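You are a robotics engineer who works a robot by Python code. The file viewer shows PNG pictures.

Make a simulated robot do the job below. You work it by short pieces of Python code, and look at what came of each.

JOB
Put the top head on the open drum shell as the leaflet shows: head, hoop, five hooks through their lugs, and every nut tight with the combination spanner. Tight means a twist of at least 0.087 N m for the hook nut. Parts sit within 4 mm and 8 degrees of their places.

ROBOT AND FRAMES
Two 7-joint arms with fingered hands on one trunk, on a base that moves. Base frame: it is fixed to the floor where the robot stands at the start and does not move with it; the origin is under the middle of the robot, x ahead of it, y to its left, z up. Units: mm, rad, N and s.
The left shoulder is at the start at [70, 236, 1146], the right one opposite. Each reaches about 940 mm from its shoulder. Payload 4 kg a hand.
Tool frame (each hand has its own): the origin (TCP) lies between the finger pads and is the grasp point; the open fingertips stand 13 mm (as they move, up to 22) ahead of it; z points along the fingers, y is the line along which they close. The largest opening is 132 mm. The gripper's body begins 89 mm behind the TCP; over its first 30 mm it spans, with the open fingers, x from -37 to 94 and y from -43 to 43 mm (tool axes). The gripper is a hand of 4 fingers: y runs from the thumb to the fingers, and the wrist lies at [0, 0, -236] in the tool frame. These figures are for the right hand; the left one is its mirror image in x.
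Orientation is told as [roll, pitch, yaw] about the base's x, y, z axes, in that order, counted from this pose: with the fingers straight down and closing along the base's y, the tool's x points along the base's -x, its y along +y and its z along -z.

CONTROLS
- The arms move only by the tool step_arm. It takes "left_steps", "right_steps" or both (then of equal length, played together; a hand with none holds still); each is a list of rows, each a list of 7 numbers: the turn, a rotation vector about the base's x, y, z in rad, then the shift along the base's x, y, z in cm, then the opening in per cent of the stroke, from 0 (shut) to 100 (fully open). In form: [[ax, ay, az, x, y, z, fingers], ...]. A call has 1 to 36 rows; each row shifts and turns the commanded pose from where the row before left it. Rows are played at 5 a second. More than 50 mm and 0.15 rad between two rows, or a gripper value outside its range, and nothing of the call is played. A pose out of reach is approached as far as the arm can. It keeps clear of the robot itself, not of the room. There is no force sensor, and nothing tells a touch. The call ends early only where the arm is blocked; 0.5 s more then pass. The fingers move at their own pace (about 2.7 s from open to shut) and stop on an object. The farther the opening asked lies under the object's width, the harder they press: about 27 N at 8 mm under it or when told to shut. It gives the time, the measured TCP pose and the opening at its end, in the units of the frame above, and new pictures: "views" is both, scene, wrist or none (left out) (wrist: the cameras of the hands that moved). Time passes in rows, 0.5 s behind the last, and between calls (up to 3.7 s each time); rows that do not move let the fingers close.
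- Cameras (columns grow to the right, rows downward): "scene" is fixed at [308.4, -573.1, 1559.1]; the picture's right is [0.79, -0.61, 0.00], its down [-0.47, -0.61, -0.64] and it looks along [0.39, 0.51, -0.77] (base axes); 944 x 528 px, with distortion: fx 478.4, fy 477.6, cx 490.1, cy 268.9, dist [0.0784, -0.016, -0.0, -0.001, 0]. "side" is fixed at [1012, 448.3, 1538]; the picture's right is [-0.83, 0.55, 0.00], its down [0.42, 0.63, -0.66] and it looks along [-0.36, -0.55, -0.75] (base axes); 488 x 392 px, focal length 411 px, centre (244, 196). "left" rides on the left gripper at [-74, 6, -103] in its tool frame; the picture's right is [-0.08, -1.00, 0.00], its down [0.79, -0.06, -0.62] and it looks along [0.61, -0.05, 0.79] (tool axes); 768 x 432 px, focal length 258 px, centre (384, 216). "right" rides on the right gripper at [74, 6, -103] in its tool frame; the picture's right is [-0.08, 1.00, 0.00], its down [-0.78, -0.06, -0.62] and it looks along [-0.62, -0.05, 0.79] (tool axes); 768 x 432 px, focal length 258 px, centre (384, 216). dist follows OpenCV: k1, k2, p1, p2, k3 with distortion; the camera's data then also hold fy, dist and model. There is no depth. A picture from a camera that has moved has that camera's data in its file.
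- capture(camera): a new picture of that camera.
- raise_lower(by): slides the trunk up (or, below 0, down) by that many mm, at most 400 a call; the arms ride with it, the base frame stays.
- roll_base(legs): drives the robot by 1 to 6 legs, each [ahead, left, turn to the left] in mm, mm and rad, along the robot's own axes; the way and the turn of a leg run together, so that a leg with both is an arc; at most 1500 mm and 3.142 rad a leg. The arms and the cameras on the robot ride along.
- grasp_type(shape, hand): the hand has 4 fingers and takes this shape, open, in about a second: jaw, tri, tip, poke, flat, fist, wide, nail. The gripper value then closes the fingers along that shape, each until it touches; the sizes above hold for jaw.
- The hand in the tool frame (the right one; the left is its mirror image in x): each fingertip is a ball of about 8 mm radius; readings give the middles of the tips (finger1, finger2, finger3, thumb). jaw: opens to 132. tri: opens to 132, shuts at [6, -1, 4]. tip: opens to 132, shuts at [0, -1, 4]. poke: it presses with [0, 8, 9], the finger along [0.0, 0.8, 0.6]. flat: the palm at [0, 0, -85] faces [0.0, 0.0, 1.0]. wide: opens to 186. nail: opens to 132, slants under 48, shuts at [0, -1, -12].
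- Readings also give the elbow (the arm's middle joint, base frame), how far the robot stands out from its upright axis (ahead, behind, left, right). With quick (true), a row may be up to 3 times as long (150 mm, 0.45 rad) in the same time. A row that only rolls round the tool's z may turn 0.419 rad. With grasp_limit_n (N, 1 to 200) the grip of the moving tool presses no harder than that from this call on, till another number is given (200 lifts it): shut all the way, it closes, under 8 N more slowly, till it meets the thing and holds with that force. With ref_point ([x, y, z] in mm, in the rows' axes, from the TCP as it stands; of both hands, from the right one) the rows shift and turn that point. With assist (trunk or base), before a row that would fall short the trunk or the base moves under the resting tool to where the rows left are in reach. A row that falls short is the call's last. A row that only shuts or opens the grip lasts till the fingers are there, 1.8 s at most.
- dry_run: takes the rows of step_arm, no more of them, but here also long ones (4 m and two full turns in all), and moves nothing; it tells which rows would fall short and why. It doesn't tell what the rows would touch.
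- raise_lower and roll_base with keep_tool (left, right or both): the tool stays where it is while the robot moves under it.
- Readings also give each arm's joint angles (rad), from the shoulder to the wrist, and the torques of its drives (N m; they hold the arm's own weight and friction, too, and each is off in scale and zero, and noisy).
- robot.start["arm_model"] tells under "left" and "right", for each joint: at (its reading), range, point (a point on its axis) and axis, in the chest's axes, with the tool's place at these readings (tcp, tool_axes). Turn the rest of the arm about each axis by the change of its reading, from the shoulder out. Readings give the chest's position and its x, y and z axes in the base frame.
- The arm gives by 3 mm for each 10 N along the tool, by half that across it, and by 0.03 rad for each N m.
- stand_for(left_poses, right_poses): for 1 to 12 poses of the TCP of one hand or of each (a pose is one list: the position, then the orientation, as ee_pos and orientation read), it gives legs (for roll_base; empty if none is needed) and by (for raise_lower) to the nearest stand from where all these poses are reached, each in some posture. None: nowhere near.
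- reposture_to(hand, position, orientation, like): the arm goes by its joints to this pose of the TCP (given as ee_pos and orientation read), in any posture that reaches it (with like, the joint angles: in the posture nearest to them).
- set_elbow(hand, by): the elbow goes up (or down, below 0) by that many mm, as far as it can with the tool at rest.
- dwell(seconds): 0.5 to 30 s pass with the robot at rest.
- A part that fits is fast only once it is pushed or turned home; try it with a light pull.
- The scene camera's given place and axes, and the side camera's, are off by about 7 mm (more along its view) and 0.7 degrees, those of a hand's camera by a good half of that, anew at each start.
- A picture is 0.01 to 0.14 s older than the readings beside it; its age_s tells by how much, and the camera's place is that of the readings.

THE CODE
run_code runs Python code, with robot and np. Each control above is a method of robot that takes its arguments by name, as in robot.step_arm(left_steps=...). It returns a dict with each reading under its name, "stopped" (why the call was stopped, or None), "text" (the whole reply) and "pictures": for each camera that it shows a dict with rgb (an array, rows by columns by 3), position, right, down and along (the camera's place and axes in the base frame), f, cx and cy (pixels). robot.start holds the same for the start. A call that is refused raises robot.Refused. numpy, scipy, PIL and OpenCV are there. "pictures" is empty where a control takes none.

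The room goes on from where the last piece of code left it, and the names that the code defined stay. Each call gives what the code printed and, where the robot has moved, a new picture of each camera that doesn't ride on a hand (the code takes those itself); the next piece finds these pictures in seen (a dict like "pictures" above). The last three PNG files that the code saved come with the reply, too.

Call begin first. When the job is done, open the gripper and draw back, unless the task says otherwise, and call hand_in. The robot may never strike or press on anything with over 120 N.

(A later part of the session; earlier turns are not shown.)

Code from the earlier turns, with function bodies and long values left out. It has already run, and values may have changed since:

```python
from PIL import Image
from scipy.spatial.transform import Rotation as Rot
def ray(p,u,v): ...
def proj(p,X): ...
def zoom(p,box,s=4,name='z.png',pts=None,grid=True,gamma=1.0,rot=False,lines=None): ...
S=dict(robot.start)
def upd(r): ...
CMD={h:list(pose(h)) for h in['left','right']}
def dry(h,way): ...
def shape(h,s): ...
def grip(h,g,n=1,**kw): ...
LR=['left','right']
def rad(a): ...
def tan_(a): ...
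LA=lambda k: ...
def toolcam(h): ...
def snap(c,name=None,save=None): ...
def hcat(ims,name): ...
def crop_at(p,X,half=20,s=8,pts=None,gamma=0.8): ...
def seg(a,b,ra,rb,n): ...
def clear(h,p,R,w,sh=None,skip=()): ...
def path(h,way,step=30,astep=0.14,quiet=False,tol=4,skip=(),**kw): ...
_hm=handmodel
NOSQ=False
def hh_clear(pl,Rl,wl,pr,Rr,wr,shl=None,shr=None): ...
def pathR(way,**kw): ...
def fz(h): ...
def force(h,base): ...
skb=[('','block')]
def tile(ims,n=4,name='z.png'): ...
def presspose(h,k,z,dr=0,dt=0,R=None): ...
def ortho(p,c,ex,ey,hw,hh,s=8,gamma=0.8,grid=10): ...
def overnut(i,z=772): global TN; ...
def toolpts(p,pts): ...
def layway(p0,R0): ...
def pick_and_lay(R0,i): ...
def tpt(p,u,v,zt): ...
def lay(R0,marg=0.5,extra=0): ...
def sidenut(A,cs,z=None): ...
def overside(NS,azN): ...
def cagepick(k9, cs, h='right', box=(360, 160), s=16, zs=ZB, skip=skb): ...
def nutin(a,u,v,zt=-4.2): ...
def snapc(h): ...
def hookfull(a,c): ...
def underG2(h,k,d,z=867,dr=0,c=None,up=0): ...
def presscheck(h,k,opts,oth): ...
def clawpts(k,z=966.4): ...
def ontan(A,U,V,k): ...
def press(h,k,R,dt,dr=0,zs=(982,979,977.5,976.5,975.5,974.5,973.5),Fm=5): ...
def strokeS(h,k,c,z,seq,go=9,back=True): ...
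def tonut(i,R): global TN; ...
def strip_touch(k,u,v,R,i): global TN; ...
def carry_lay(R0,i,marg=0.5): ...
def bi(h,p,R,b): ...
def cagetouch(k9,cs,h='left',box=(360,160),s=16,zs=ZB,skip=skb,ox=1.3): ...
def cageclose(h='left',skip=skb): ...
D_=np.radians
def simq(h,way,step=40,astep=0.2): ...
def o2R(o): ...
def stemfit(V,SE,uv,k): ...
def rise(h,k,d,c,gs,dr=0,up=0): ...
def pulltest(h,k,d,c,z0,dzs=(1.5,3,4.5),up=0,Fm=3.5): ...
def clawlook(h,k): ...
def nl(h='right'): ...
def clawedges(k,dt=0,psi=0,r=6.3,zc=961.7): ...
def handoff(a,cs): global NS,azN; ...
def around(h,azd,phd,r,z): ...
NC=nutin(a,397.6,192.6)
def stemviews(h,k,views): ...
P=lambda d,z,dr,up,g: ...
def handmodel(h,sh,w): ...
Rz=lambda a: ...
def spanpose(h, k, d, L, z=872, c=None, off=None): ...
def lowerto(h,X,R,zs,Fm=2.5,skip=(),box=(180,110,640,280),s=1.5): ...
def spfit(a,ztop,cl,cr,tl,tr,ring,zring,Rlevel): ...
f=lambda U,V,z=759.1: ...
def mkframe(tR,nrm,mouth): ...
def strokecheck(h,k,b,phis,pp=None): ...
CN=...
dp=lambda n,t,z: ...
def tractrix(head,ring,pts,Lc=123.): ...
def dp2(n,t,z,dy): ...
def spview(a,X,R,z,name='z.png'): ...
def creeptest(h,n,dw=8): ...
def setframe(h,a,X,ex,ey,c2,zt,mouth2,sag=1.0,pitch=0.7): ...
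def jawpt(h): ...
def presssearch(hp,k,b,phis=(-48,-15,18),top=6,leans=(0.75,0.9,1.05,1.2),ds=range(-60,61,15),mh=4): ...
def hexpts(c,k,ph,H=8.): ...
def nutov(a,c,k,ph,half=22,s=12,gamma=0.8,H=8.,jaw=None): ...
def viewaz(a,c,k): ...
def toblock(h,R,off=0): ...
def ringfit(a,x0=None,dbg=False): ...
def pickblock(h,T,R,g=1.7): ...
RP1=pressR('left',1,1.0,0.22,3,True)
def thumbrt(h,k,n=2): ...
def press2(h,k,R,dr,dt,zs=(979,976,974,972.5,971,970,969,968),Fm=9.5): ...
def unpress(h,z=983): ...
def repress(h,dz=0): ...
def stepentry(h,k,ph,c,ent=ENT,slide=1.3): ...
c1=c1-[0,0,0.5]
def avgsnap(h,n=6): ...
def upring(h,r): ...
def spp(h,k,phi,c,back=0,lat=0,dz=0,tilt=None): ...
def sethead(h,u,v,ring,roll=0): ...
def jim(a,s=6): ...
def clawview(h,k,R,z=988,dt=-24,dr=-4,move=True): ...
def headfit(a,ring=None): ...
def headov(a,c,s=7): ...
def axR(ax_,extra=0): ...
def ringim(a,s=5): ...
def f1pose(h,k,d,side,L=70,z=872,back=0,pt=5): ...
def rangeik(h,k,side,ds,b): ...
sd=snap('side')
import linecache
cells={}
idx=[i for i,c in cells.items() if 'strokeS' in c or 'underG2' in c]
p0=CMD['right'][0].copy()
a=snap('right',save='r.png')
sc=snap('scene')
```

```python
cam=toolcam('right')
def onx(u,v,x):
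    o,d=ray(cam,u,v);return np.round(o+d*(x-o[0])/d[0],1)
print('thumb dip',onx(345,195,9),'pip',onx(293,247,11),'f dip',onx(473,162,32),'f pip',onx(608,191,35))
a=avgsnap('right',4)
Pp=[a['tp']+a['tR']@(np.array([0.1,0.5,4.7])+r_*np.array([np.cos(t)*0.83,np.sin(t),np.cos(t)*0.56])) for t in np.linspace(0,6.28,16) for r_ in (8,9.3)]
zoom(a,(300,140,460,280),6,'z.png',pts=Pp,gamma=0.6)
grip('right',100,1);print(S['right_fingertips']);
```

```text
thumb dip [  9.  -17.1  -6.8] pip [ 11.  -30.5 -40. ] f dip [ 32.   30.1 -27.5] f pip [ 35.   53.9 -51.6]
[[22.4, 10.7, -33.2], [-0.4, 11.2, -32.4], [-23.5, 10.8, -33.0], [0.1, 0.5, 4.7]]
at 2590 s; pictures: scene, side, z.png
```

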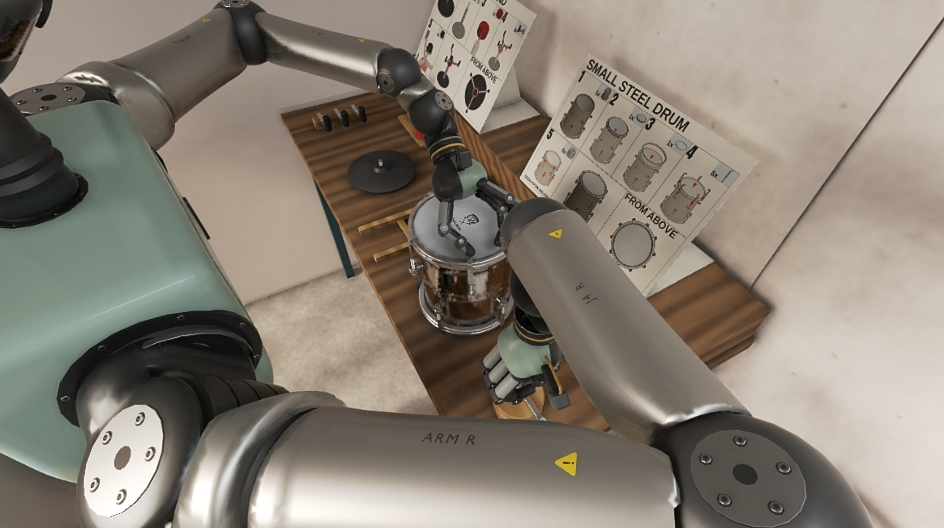

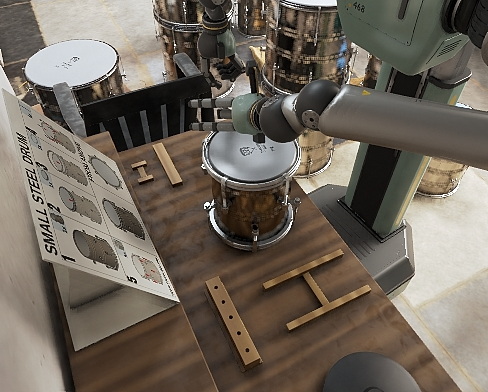

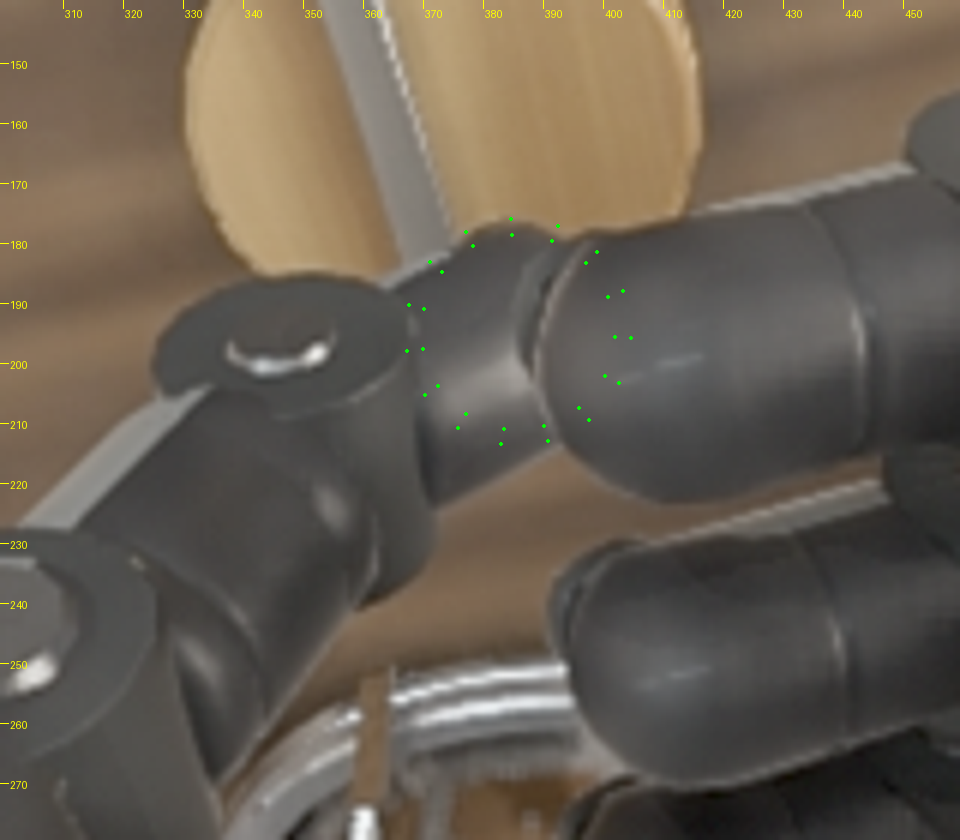

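```python
def pokemodel(h):
    Sp=[];Nm=[]
    def add(l,nm):Sp.extend(l);Nm.extend([nm]*len(l))
    add(seg((0,0,-125),(0,0,-236),44,42,5),'body');add([(sx,sy,-100,16) for sx in(-22,22) for sy in(-27,0,27)],'palm')
    add([(80,6,-113,24)]+seg((70,3,-125),(45,0,-155),14,14,3),'cam');add([(-55,0,-150,24)],'box');add([(0,0,-280,50)],'wrist')
    add([(0,.5,4.7,9.3)],'thumbtip');add(seg((0,.5,4.7),(0,-17.1,-6.8),9.3,11,4)[1:],'thumbdist');add(seg((0,-17.1,-6.8),(0,-30.5,-40),11,13,5)[1:]+seg((0,-30.5,-40),(0,-32,-92),13,13,5)[1:],'tlink')
    for x in(-23,0,23):add(seg((x,11,-33),(x,30,-27.5),8,11,3)+seg((x,30,-27.5),(x,54,-51.6),11,14,4)[1:]+seg((x,54,-51.6),(x,32,-92),14,12,5)[1:],'curl')
    Sp=np.array(Sp,float)
    if h=='left':Sp[:,0]*=-1
    return Sp,np.array(Nm)
PKM={h:pokemodel(h) for h in LR}
def handmodel(h,sh,w):
    if sh=='poke':return PKM[h]
    return _hm(h,sh,max(w,14.1) if NOSQ and sh=='tip' else w)
TPK=np.array([0,0.5,4.7]);UL=np.array([0,0.837,0.547])
def pokeR(k,dl,el,ro):
    # thumb link points at the nut from azimuth LA+dl, rising by el; ro=0: hand body above
    u=-rad(LA(k)+D_(dl))*np.cos(D_(el))+np.array([0,0,np.sin(D_(el))]);s=np.cross(u,[0,0,1.]);s/=np.linalg.norm(s);v=np.cross(s,u)
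    ut_=UL/np.linalg.norm(UL);vt=np.array([0,ut_[2],-ut_[1]]);st=np.cross(ut_,vt)
    return Rot.from_rotvec(u*D_(ro)).as_matrix()@np.c_[u,v,np.cross(u,v)]@np.c_[ut_,vt,st].T
def orb(k,c,R,th,r,z):return np.r_[c[:2],z]+r*rad(LA(k)+D_(th))-R@TPK,R
skk=[('thumbtip','lug'),('thumbtip','hook'),('thumbdist','lug'),('thumbdist','hook')]
def pokesearch(h,k,c,b,oth,dls=(0,),els=(5,15,25,35),ros=range(-180,180,30),span=55,top=8,ik=True):
    out=[]
    for dl in dls:
        for el in els:
            for ro in ros:
                R=pokeR(k,dl,el,ro);P=[orb(k,c,R,dl+t,14,870.5) for t in(-span,0,span)]+[orb(k,c,R,dl,24,870.5)]
                cl=min(clear(h,*p,0,sh='poke',skip=skk) for p in P)
                if cl[0]<4:continue
                hh=min((hh_clear(*oth,32,*p,0,'tip','poke') if h=='right' else hh_clear(*p,0,*oth,32,'poke','tip')) for p in P)
                out.append((min(cl[0],hh[0]),cl,hh,dl,el,ro))
    out.sort(reverse=True);n=0
    for o in out:
        R=pokeR(k,*o[3:]);r=bi(h,*orb(k,c,R,o[3],14,870.5),b)
        if r is None or r[0]<0.15:continue
        print(o[1:],'z',np.round(R[:,2],2),r);n+=1
        if n>=top:break
import time;t0=time.time()
pokesearch('right',1,c1,(152,-121.8,0,1200),presspose('left',1,972,R=RP1),dls=(-20,0,20),top=14);print(time.time()-t0)
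```

```text
((13.5, 'curl', 'hook1'), (32.9, 'thumbtip', 'curl'), 0, 35, 0) z [ 0.45  0.81 -0.37] (0.25, 4, (74, 'lug1'), [1.2, 1.1, -2.1, 2.3, 0.2, -0.2, 1.0])
((11.1, 'thumbtip', 'shell'), (32.7, 'thumbtip', 'curl'), -20, 35, -30) z [ 0.93  0.25 -0.28] (0.19, 4, (61, 'chair'), [-0.0, 0.5, -1.3, 2.3, 1.1, -0.5, -0.6])
((10.9, 'curl', 'lug1'), (48.9, 'thumbtip', 'curl'), 0, 35, -60) z [ 0.97  0.25 -0.03] (0.35, 4, (73, 'low0'), [-0.1, 0.5, -1.2, 2.2, 1.0, -0.1, -0.8])
((10.9, 'curl', 'hook1'), (32.8, 'thumbtip', 'curl'), 0, 35, -30) z [ 0.79  0.55 -0.28] (0.17, 4, (75, 'lug1'), [0.8, 0.9, -2.1, 2.3, 1.0, -0.5, 0.1])
((10.8, 'thumbtip', 'shell'), (65.3, 'thumbtip', 'curl'), 20, 15, -90) z [0.91 0.39 0.14] (0.47, 4, (57, 'slab'), [0.0, 0.7, -1.3, 2.0, 1.0, 0.1, -1.1])
((10.8, 'thumbtip', 'shell'), (65.3, 'thumbtip', 'curl'), 20, 5, -90) z [0.91 0.4  0.05] (0.39, 4, (60, 'chair'), [0.1, 0.7, -1.4, 2.1, 1.0, -0.0, -1.3])
((10.8, 'thumbtip', 'shell'), (31.9, 'thumbtip', 'curl'), 20, 35, 0) z [ 0.15  0.92 -0.37] (0.47, 4, (74, 'hook1'), [0.5, 1.0, -0.9, 2.0, -0.6, 0.2, 0.8])
((10.4, 'curl', 'hook1'), (32.3, 'thumbtip', 'curl'), 20, 35, -30) z [ 0.55  0.79 -0.28] (0.26, 4, (75, 'lug1'), [1.1, 1.1, -2.1, 2.2, 0.5, -0.2, 0.4])
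((10.3, 'curl', 'lug1'), (49.4, 'thumbtip', 'curl'), 20, 35, -60) z [ 0.83  0.56 -0.03] (0.35, 4, (64, 'chair'), [0.6, 0.9, -1.9, 2.2, 1.1, -0.2, -0.3])
((10.2, 'curl', 'hook1'), (32.8, 'thumbtip', 'curl'), -20, 35, 30) z [ 0.38  0.88 -0.28] (0.34, 4, (74, 'lug1'), [-0.0, 0.9, -0.5, 2.2, -0.5, 0.0, 1.1])
((9.9, 'curl', 'hook1'), (32.4, 'thumbtip', 'curl'), 0, 35, 30) z [ 0.06  0.96 -0.28] (0.59, 4, (74, 'lug1'), [0.3, 0.9, -0.6, 1.9, -0.8, 0.4, 1.1])
((9.9, 'curl', 'hook1'), (31.4, 'thumbtip', 'curl'), 20, 35, 30) z [-0.27  0.92 -0.28] (0.82, 5, (74, 'lug1'), [1.1, 0.9, -1.5, 1.7, -0.6, 0.8, 1.0])
((9.5, 'curl', 'hook1'), (41.6, 'thumbdist', 'curl'), 0, 25, -60) z [ 0.96  0.23 -0.15] (0.28, 4, (68, 'chair'), [-0.0, 0.5, -1.3, 2.2, 1.1, -0.3, -1.0])
((8.9, 'curl', 'lug1'), (47.3, 'thumbtip', 'curl'), 0, 35, 60) z [-0.3   0.95 -0.03] (0.49, 3, (49, 'block'), [1.2, 0.8, -2.1, 1.5, 0.3, 1.1, 1.8])
10.35793161392212
at 2590 s; pictures: none, as the robot has not moved
```

```python
RK1=pokeR(1,5,35,20);print(np.round(RK1,2))
T=orb(1,c1,RK1,5,45,868)
way=[(np.array([570,-290,900.]),Rot.from_rotvec(Rot.from_matrix(RK1@CMD['right'][1].T).as_rotvec()*0.5).as_matrix()@CMD['right'][1]),(T[0]+30*rad(LA(1))+[0,0,10],RK1),T]
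print(dry('right',way)[:200],simq('right',way));pathR(way,step=25,astep=0.13,skip=skk)
upd(robot.dwell(seconds=0.5));a=avgsnap('right',3);Image.fromarray(a['rgb']).save('r.png');crop_at(a,c1+[0,0,5],24,14,pts=[c1,c1+[0,0,4],c1-[0,0,4],c1+[0,0,7.5]],gamma=0.7).save('z.png')
```

```text
[[-0.94  0.33  0.11]
 [ 0.21  0.28  0.94]
 [ 0.28  0.9  -0.33]]
every row is in reach
right fingertips at the last pose, as now bent (base frame): [[562.0, -222.0, 896.0], [584.0, -227.0, 890.0], [605.0, -231.0, 883.0], [584.0, -195.0, 868.0]] ((0.27, 5, 0), (83, 'block', 24), array([ 1.27,  1.16, -1.94,  2.03, -0.07,  0.44,  1.23]))
hand-hand (73.8, 'thumbtip', 'curl')
right p=[ 584.3 -198.8  870. ] o=[ 1.219  0.285 -0.211] w=0.1 err=[-0.1  0.3  0.9] aerr=[-0.     0.001  0.006] q=[ 1.29  1.17 -1.96  2.05 -0.07  0.43  1.23]
at 2594 s; pictures: scene, side, r.png, z.png
```

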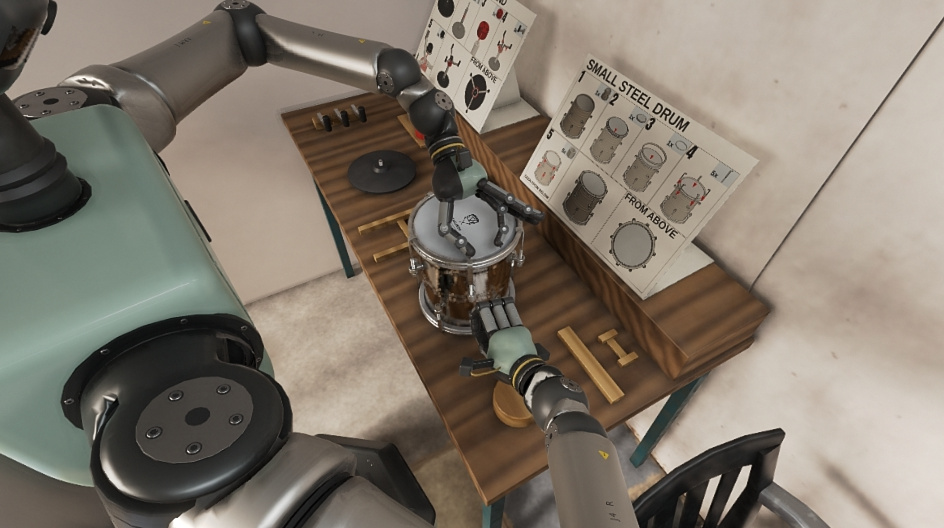

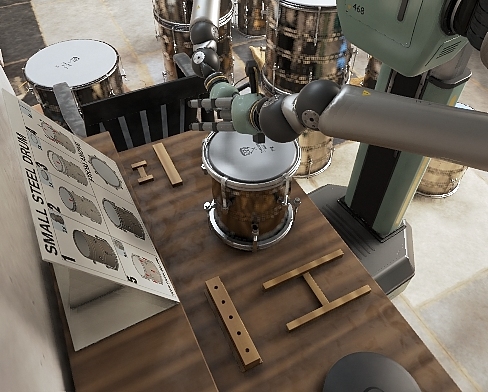

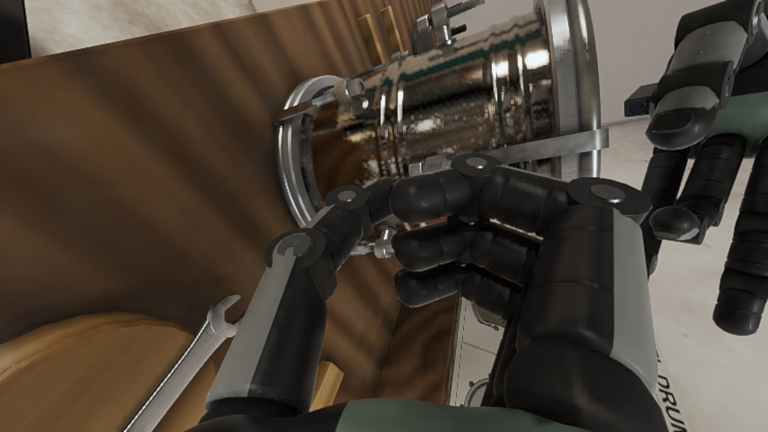

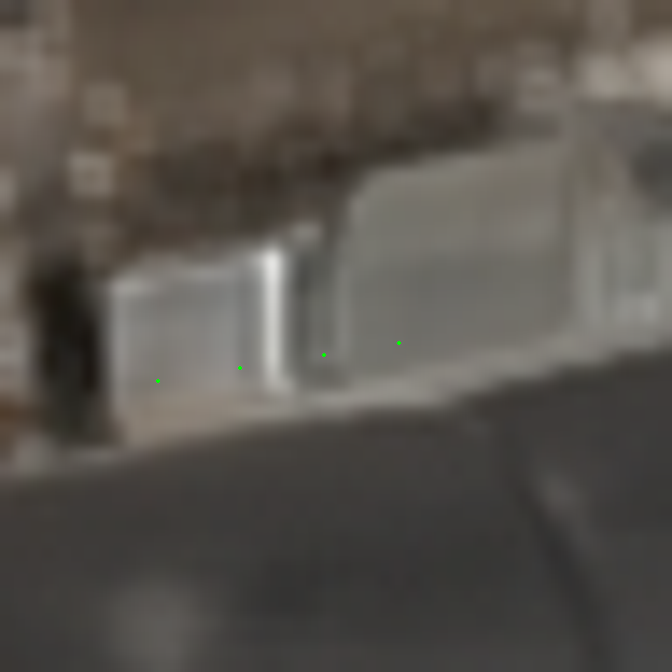

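```python
def upview(a,c,hw=14,hh=16,s=16,gamma=0.7,grid=4):
    vd=a['position']-c;vd[2]=0;vd/=np.linalg.norm(vd);ex=np.cross([0,0,1],vd)
    return ortho(a,np.array(c,float),ex,np.array([0,0,1.]),hw,hh,s=s,gamma=gamma,grid=grid)
ims=[];V=[]
for th,r_,z_ in[(35,45,868),(55,26,869),(70,19,870)]:
    pathR([orb(1,c1,RK1,th,r_,z_)],step=10,skip=skk,quiet=True,tol=3);upd(robot.dwell(seconds=0.5));a=avgsnap('right',3);V.append(a);print(np.round(a['tp']-CMD['right'][0],1),np.round(a['position']-c1))
    ims.append(upview(a,c1+[0,0,4]))
hcat(ims,'z.png');Image.fromarray(a['rgb']).save('r.png')
```

```text
hand-hand (72.2, 'thumbtip', 'curl')
[-0.6  0.4  0.5] [ -72. -129.   56.]
hand-hand (53.6, 'thumbtip', 'curl')
[0.4 1.7 0.1] [ -65. -106.   57.]
hand-hand (46.1, 'thumbtip', 'curl')
[-0.6  1.7  0.6] [-64. -97.  58.]
at 2599 s; pictures: scene, side, z.png, r.png
```

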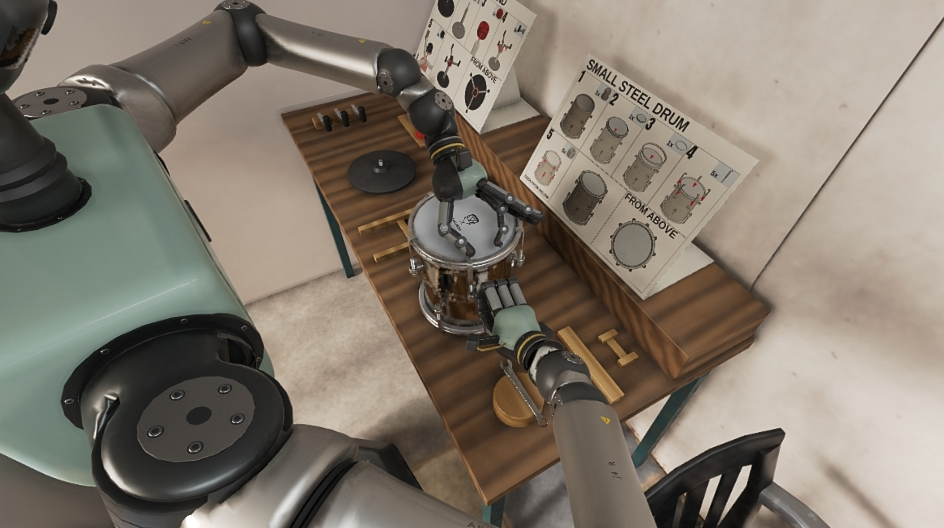

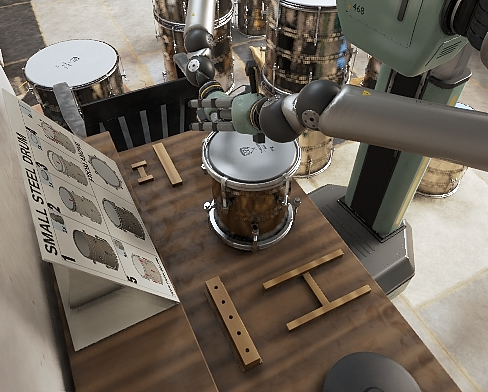

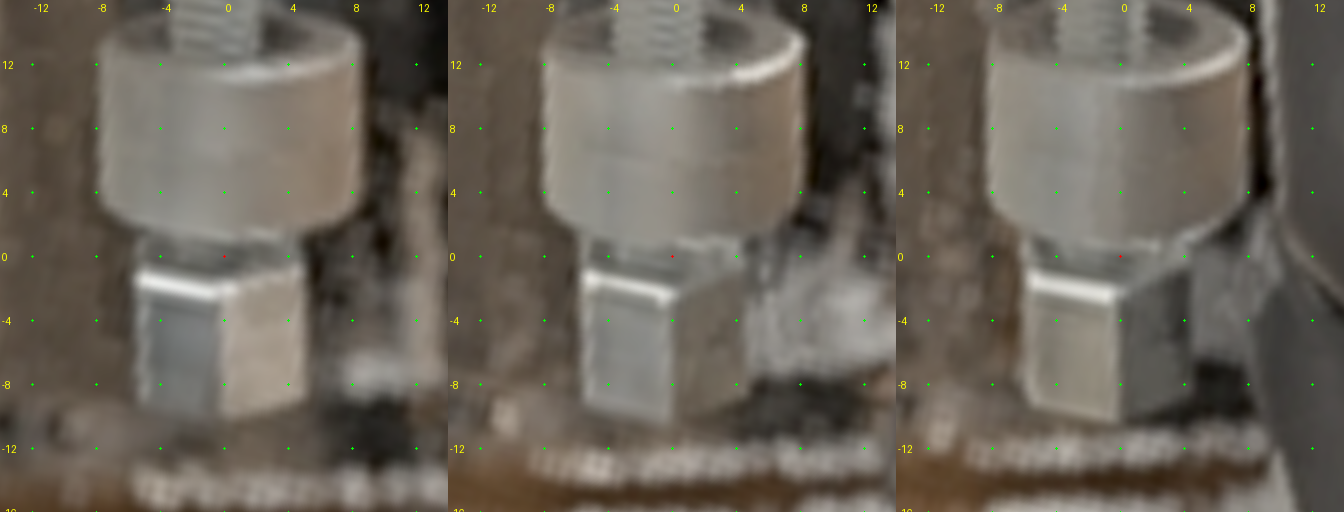

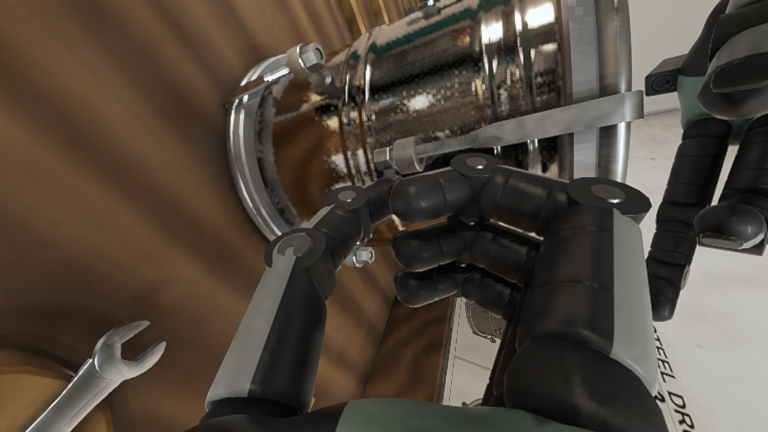

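```python
press2('left',1,RP1,-2.3,-2.5)
ZK=870.3
path('right',[orb(1,c1,RK1,t,20,ZK) for t in(50,25,5)],step=10,skip=skk,quiet=True,tol=3)
base=None
for r_ in(17.5,16,15,14.2,13.5):
    path('right',[orb(1,c1,RK1,5,r_,ZK)],step=10,skip=skk,quiet=True,tol=3);a=snap('right')
    if base is None:base=fz('right')[1]
    F=force('right',base);e=a['tp']-CMD['right'][0];print(r_,F,round(F@rad(LA(1)),1),np.round([e@rad(LA(1)),e@tan_(LA(1)),e[2]],1),S['right_fingertips'][3])
    if F@rad(LA(1))>4:break
```

```text
hover [ 98.3  -0.6 981.2]
979 [ 1.  -0.5 -0.1] [ 97.5  -1.3 978.5]
976 [-1.3 -0.3  3. ] [ 98.   -1.  977.6]
974 [-2.   6.   7.7] [ 98.4  -1.3 977.3]
972.5 [-1.5  2.2  8.1] [ 97.2  -2.2 977. ]
971 [-1.9  1.7 11.7] [ 97.8  -2.4 977. ]
17.5 [-0. -0. -0.] 0.0 [-0.8 -1.7  0.8] [0.1, 0.5, 4.7]
16 [-2.1 -2.7 -1.2] 3.4 [ 0.2 -1.4  0.7] [0.1, 0.5, 4.7]
15 [-1.3 -2.5 -0.5] 2.8 [ 0.6 -1.4  0.4] [0.9, -0.4, 2.9]
14.2 [-1.1 -0.5 -2.3] 1.0 [ 1.3 -1.   0.5] [0.9, -0.4, 2.9]
13.5 [-0.9 -0.9 -2.3] 1.2 [ 0.3  0.1 -1.3] [-0.2, 0.0, 5.2]
at 2607 s; pictures: scene, side
```

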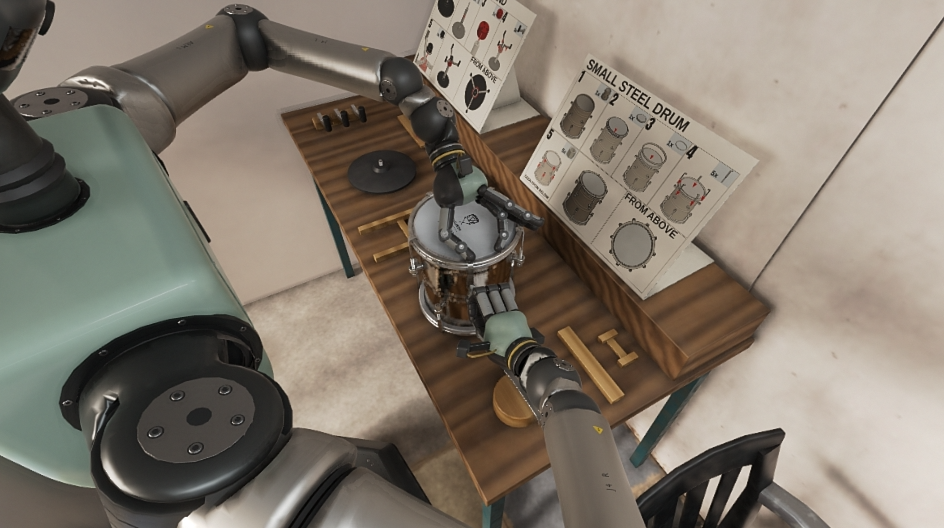

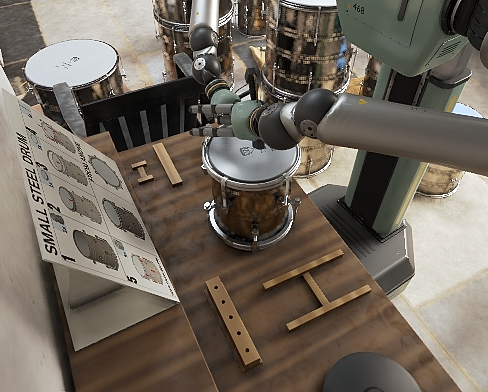

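```python
def nutlook(h,k,c,R,th=60,r=22,z=870,hw=12,hh=14,s=12):
    path(h,[orb(k,c,R,th,r,z)],step=10,skip=skk,quiet=True,tol=2);a=avgsnap(h,2);return upview(a,np.r_[c[:2],876],hw,hh,s)
path('right',[orb(1,c1,RK1,t,13.5,ZK) for t in(15,25,35,45,55,65)],step=10,skip=skk,quiet=True,tol=2);a=avgsnap('right',2);ims=[upview(a,np.r_[c1[:2],876],12,14,12)]
ims.append(nutlook('right',1,c1,RK1,65,20))
def rollcyc(h,k,c,R,t0,t1,r,z,n=1,dth=15,ro=19,sign=1):
    m=int(np.ceil(abs(t1-t0)/dth));way=[]
    for i in range(n):
        way+=[orb(k,c,R,t,ro,z) for t in np.linspace(t1,t0,4)[1:]]+[orb(k,c,R,t0,r+0.8,z)]+[orb(k,c,R,t,r,z) for t in np.linspace(t0,t1,m+1)[1:]]+[orb(k,c,R,t1+5*np.sign(t1-t0),ro,z)]
    path(h,way,step=50,skip=skk,quiet=True,tol=1.5)
for i in range(3):
    rollcyc('right',1,c1,RK1,-50,60,13.5,ZK);ims.append(nutlook('right',1,c1,RK1,65,20))
hcat(ims,'z.png')
```

```text
at 2620 s; pictures: scene, side, z.png
```

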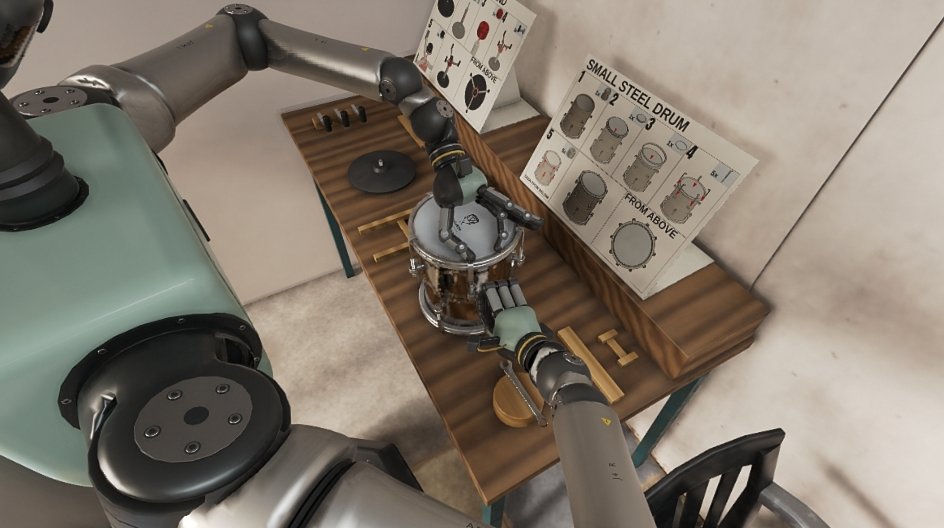

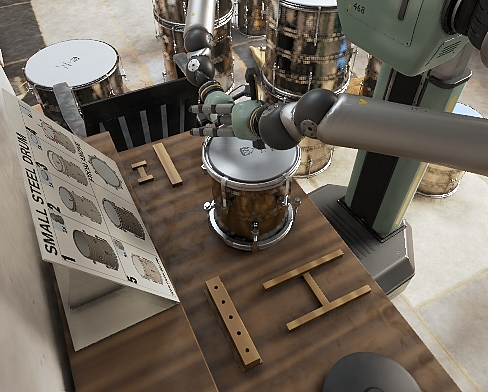

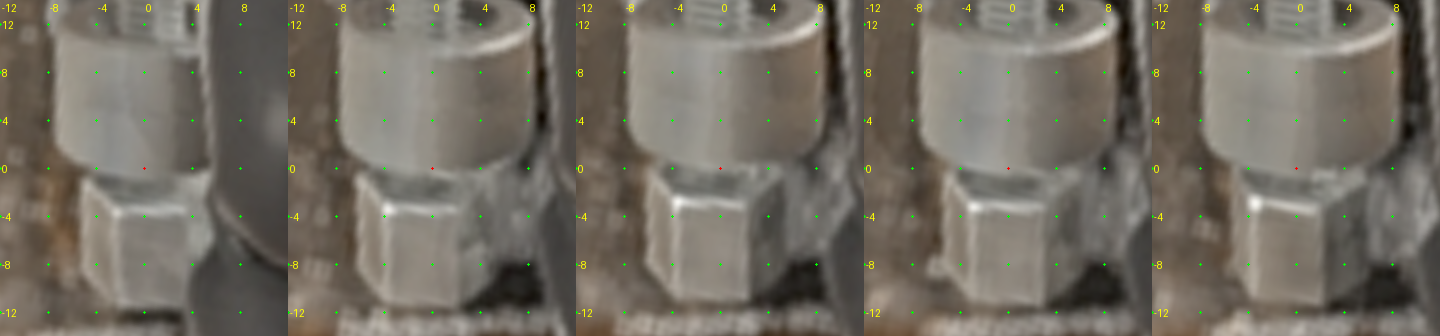

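```python
ims=[nutlook('right',1,c1,RK1,65,20)]
for i in range(3):
    rollcyc('right',1,c1,RK1,-50,60,12.5,ZK,n=2);ims.append(nutlook('right',1,c1,RK1,65,20))
hcat(ims,'z.png');print(thumbrt('left',1))
```

```text
[ 99.4  -1.7 976.4]
at 2639 s; pictures: scene, side, z.png
```

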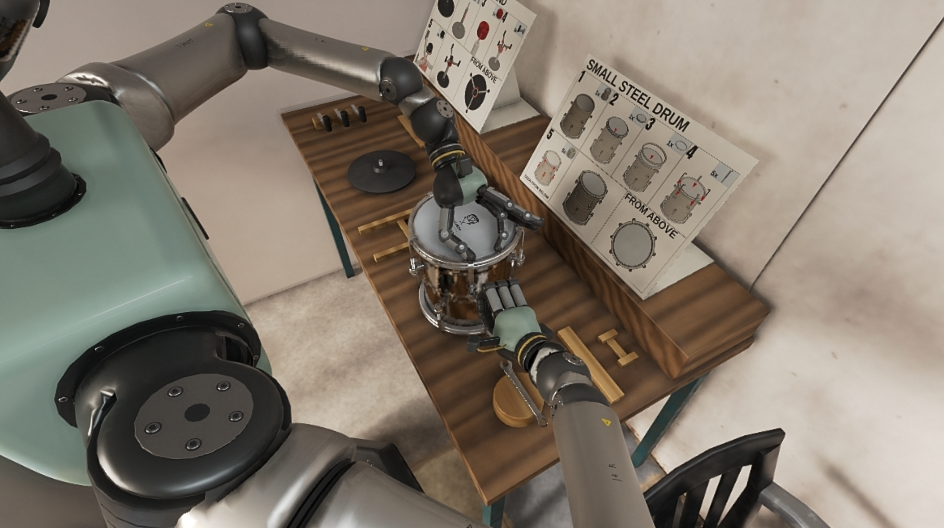

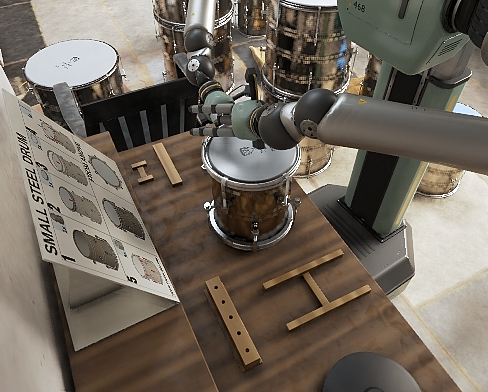

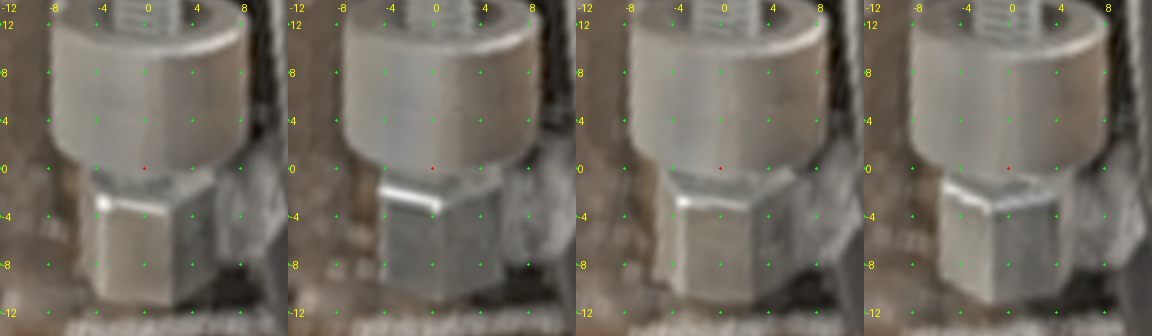

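```python
ims=[ims[-1]];ZK=869.4
path('right',[orb(1,c1,RK1,t,19,ZK) for t in(40,20,5)],step=10,skip=skk,quiet=True,tol=1.5)
base=None
for r_ in(17,14,12.5,11.5,10.7):
    path('right',[orb(1,c1,RK1,5,r_,ZK)],step=10,skip=skk,quiet=True,tol=1.5);a=snap('right')
    if base is None:base=fz('right')[1]
    F=force('right',base);e=a['tp']-CMD['right'][0];print(r_,F,round(F@rad(LA(1)),1),np.round([e@rad(LA(1)),e@tan_(LA(1)),e[2]],1),S['right_fingertips'][3])
    if F@rad(LA(1))>5.5:break
path('right',[orb(1,c1,RK1,t,11.3,ZK) for t in(15,25,35,45,55,65)],step=10,skip=skk,quiet=True,tol=1.5);ims.append(nutlook('right',1,c1,RK1,65,20))
for i in range(2):
    rollcyc('right',1,c1,RK1,-50,60,11.3,ZK,n=2);ims.append(nutlook('right',1,c1,RK1,65,20))
hcat(ims,'z.png');print(thumbrt('left',1))
```

```text
17 [-0. -0. -0.] 0.0 [-0.9  0.3  0.1] [0.3, -0.2, 3.0]
14 [ 1.9  2.5 -2.4] -3.1 [-0.1 -0.1 -1.4] [0.3, -0.2, 3.0]
12.5 [ 0.8  1.3 -1.3] -1.5 [-0.1  0.2 -0.6] [0.3, -0.2, 3.0]
11.5 [ 1.2  1.6 -1.8] -2.0 [ 1.   0.4 -0.9] [-0.5, -0.5, 3.4]
10.7 [ 0.4 -1.8 -1.7] 1.4 [ 1.8  0.2 -1. ] [0.2, 1.5, 3.6]
[ 99.   -1.2 976.5]
at 2658 s; pictures: scene, side, z.png
```

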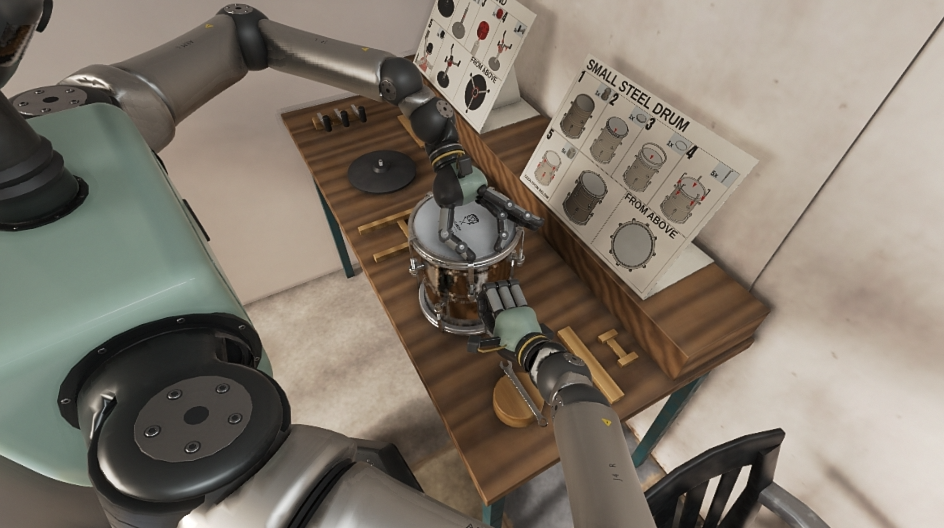

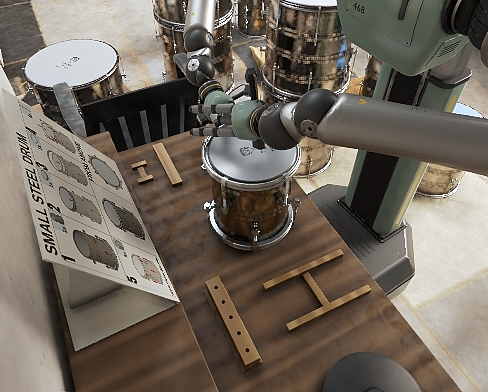

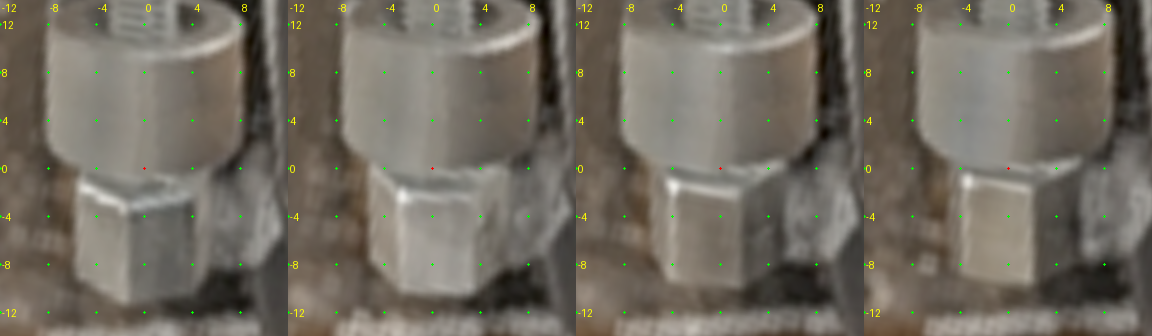

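```python
ims=[ims[-1]];ZK=869.6
for i in range(4):
    rollcyc('right',1,c1,RK1,-50,60,10.2,ZK,n=1);ims.append(nutlook('right',1,c1,RK1,65,20))
hcat(ims,'z.png');print(thumbrt('left',1))
```

```text
[ 98.3  -1.2 976.7]
at 2672 s; pictures: scene, side, z.png
```

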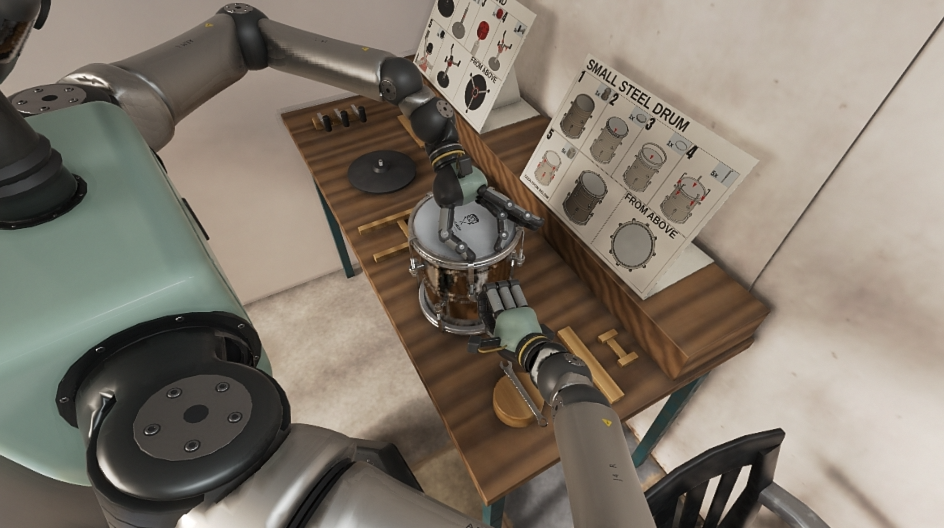

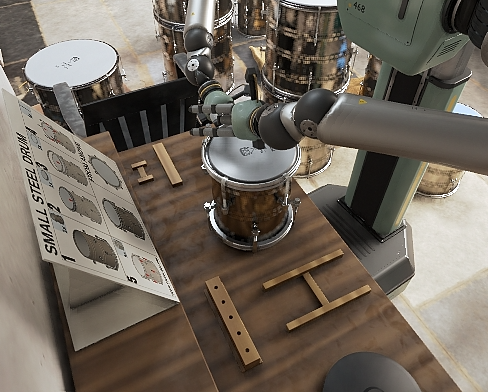

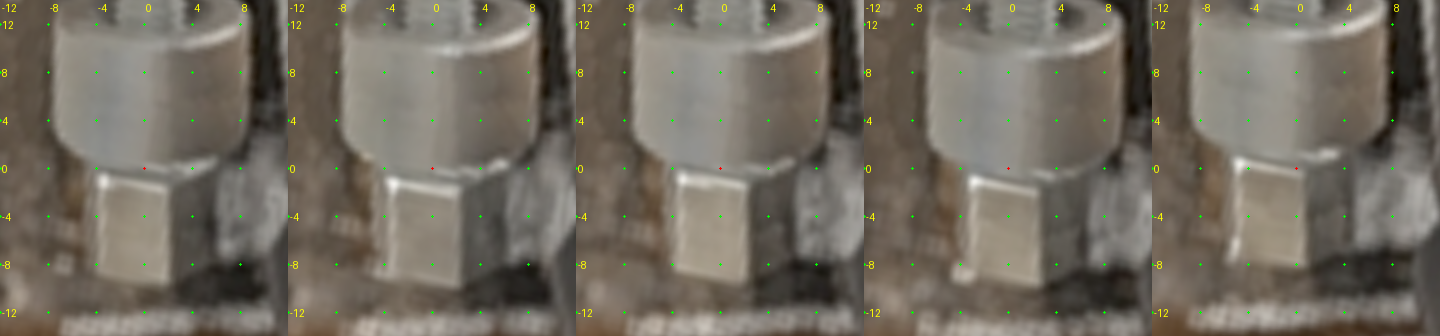

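```python
ims=[ims[-1]];ZK=868.7
for i in range(4):
    rollcyc('right',1,c1,RK1,-60,70,10.4,ZK,n=3);ims.append(nutlook('right',1,c1,RK1,70,20))
hcat(ims,'z.png');print(thumbrt('left',1))
```

```text
[ 97.9  -1.2 976.9]
at 2712 s; pictures: scene, side, z.png
```

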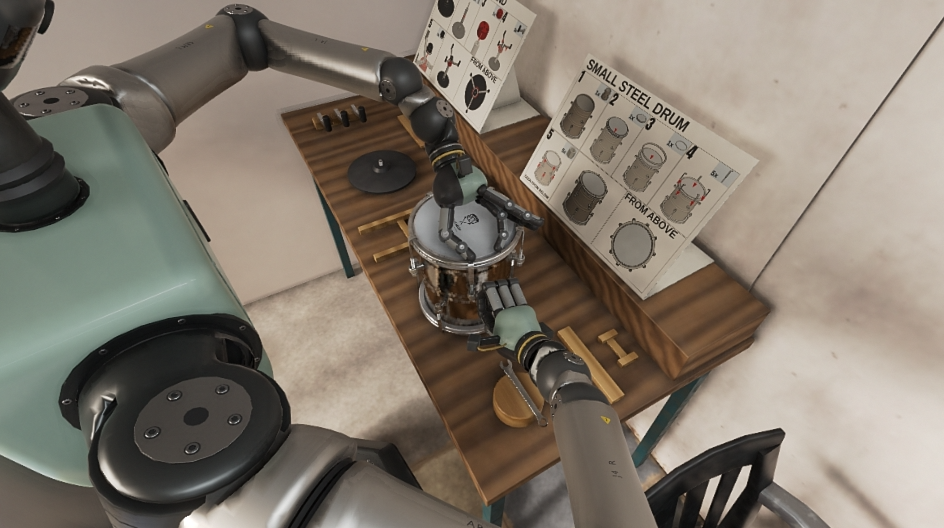

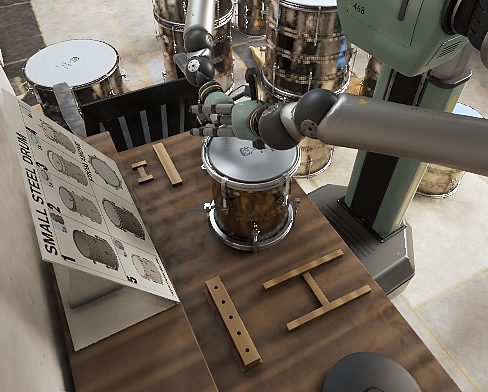

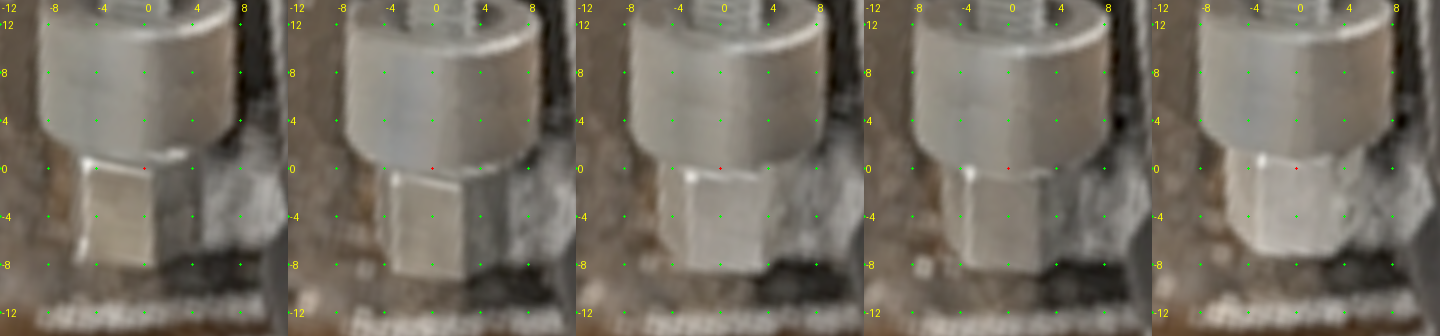

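```python
ims=[ims[-1]];ZK=869.0
for i in range(5):
    rollcyc('right',1,c1,RK1,-60,70,10.4,ZK,n=3);ims.append(nutlook('right',1,c1,RK1,70,20))
tile(ims,3);print(thumbrt('left',1))
```

```text
[ 98.6  -1.3 975.4]
at 2761 s; pictures: scene, side, z.png
```

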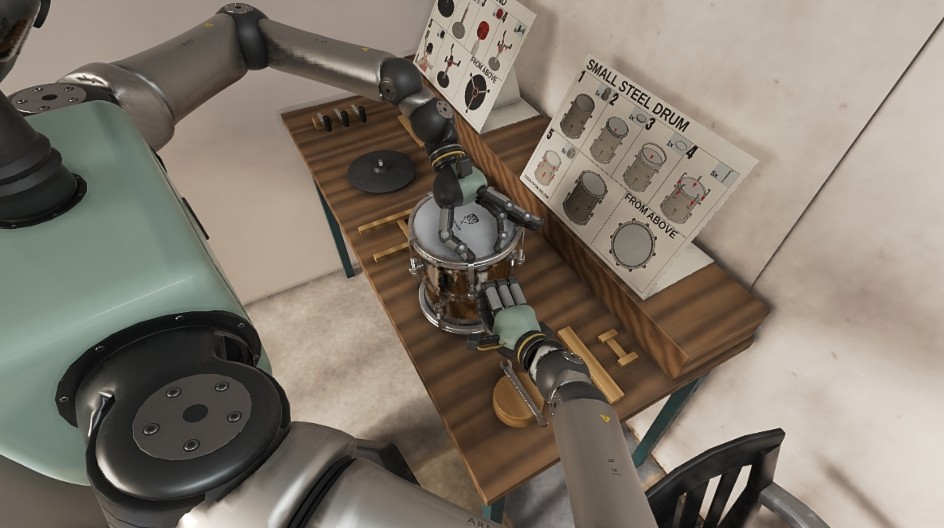

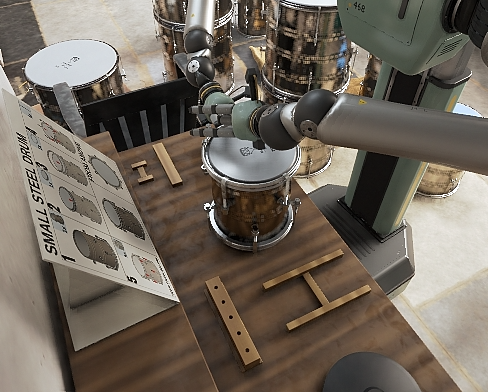

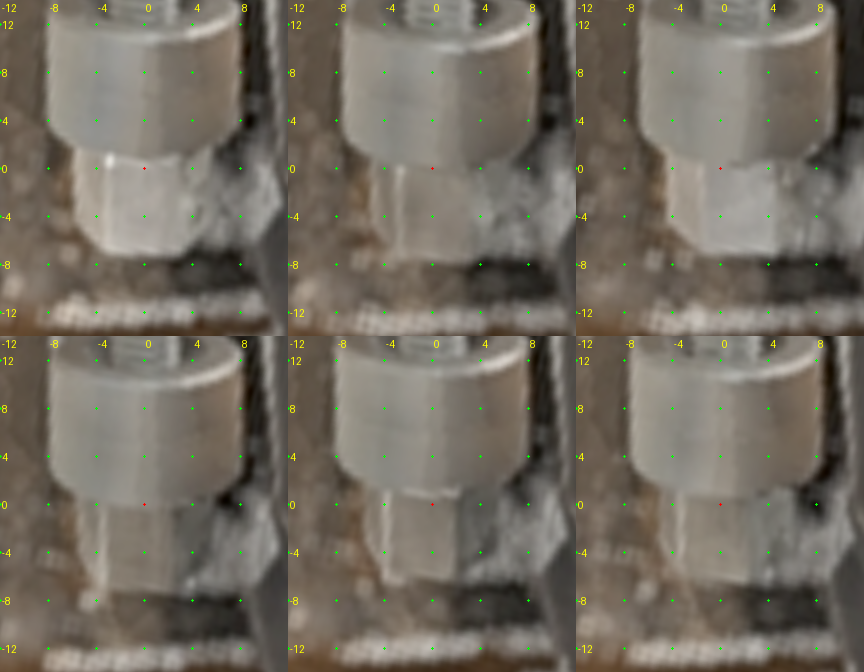

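```python
def levelview(h,k,c,R,ths=range(-90,91,10),rs=(30,40,50,60,70),zc=878,top=5):
    cam=toolcam(h);out=[];X=np.r_[c[:2],876]
    for th in ths:
        for r_ in rs:
            p,_=orb(k,c,R,th,r_,870);p=p.copy();p[2]=zc-(R@cam['position'])[2]
            cl=clear(h,p,R,0,sh='poke')
            Xt=R.T@(X-p);u,v=proj(cam,Xt)[0]
            if cl[0]>6 and 25<v<138 and 60<u<700:out.append((round(np.linalg.norm(Xt-cam['position'])),th,r_,round(u),round(v),cl,p))
    out.sort(key=lambda o:o[0]);return out[:top]
LV=levelview('right',1,c1,RK1);[print(o) for o in LV]
o=LV[0];pathR([orb(1,c1,RK1,50,32,868),(o[-1],RK1)],step=15,skip=skk,quiet=True,tol=3);upd(robot.dwell(seconds=0.5));a=avgsnap('right',5);upview(a,np.r_[c1[:2],878],14,16,22).save('z.png');Image.fromarray(a['rgb']).save('r.png')
```

```text
(111, 90, 30, 508, 99, (10.4, 'thumbtip', 'shell'), array([ 629.087, -172.675,  820.119]))
(112, 90, 40, 505, 68, (12.7, 'thumbtip', 'low1'), array([ 637.816, -177.555,  820.119]))
(116, 80, 30, 508, 100, (15.3, 'thumbtip', 'shell'), array([ 626.148, -177.   ,  820.119]))
(119, 80, 40, 506, 73, (17.9, 'thumbtip', 'low1'), array([ 633.896, -183.321,  820.119]))
(121, 70, 30, 509, 104, (19.9, 'thumbtip', 'shell'), array([ 622.501, -180.749,  820.119]))
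hand-hand (45.6, 'thumbtip', 'curl')
at 2764 s; pictures: scene, side, z.png, r.png
```

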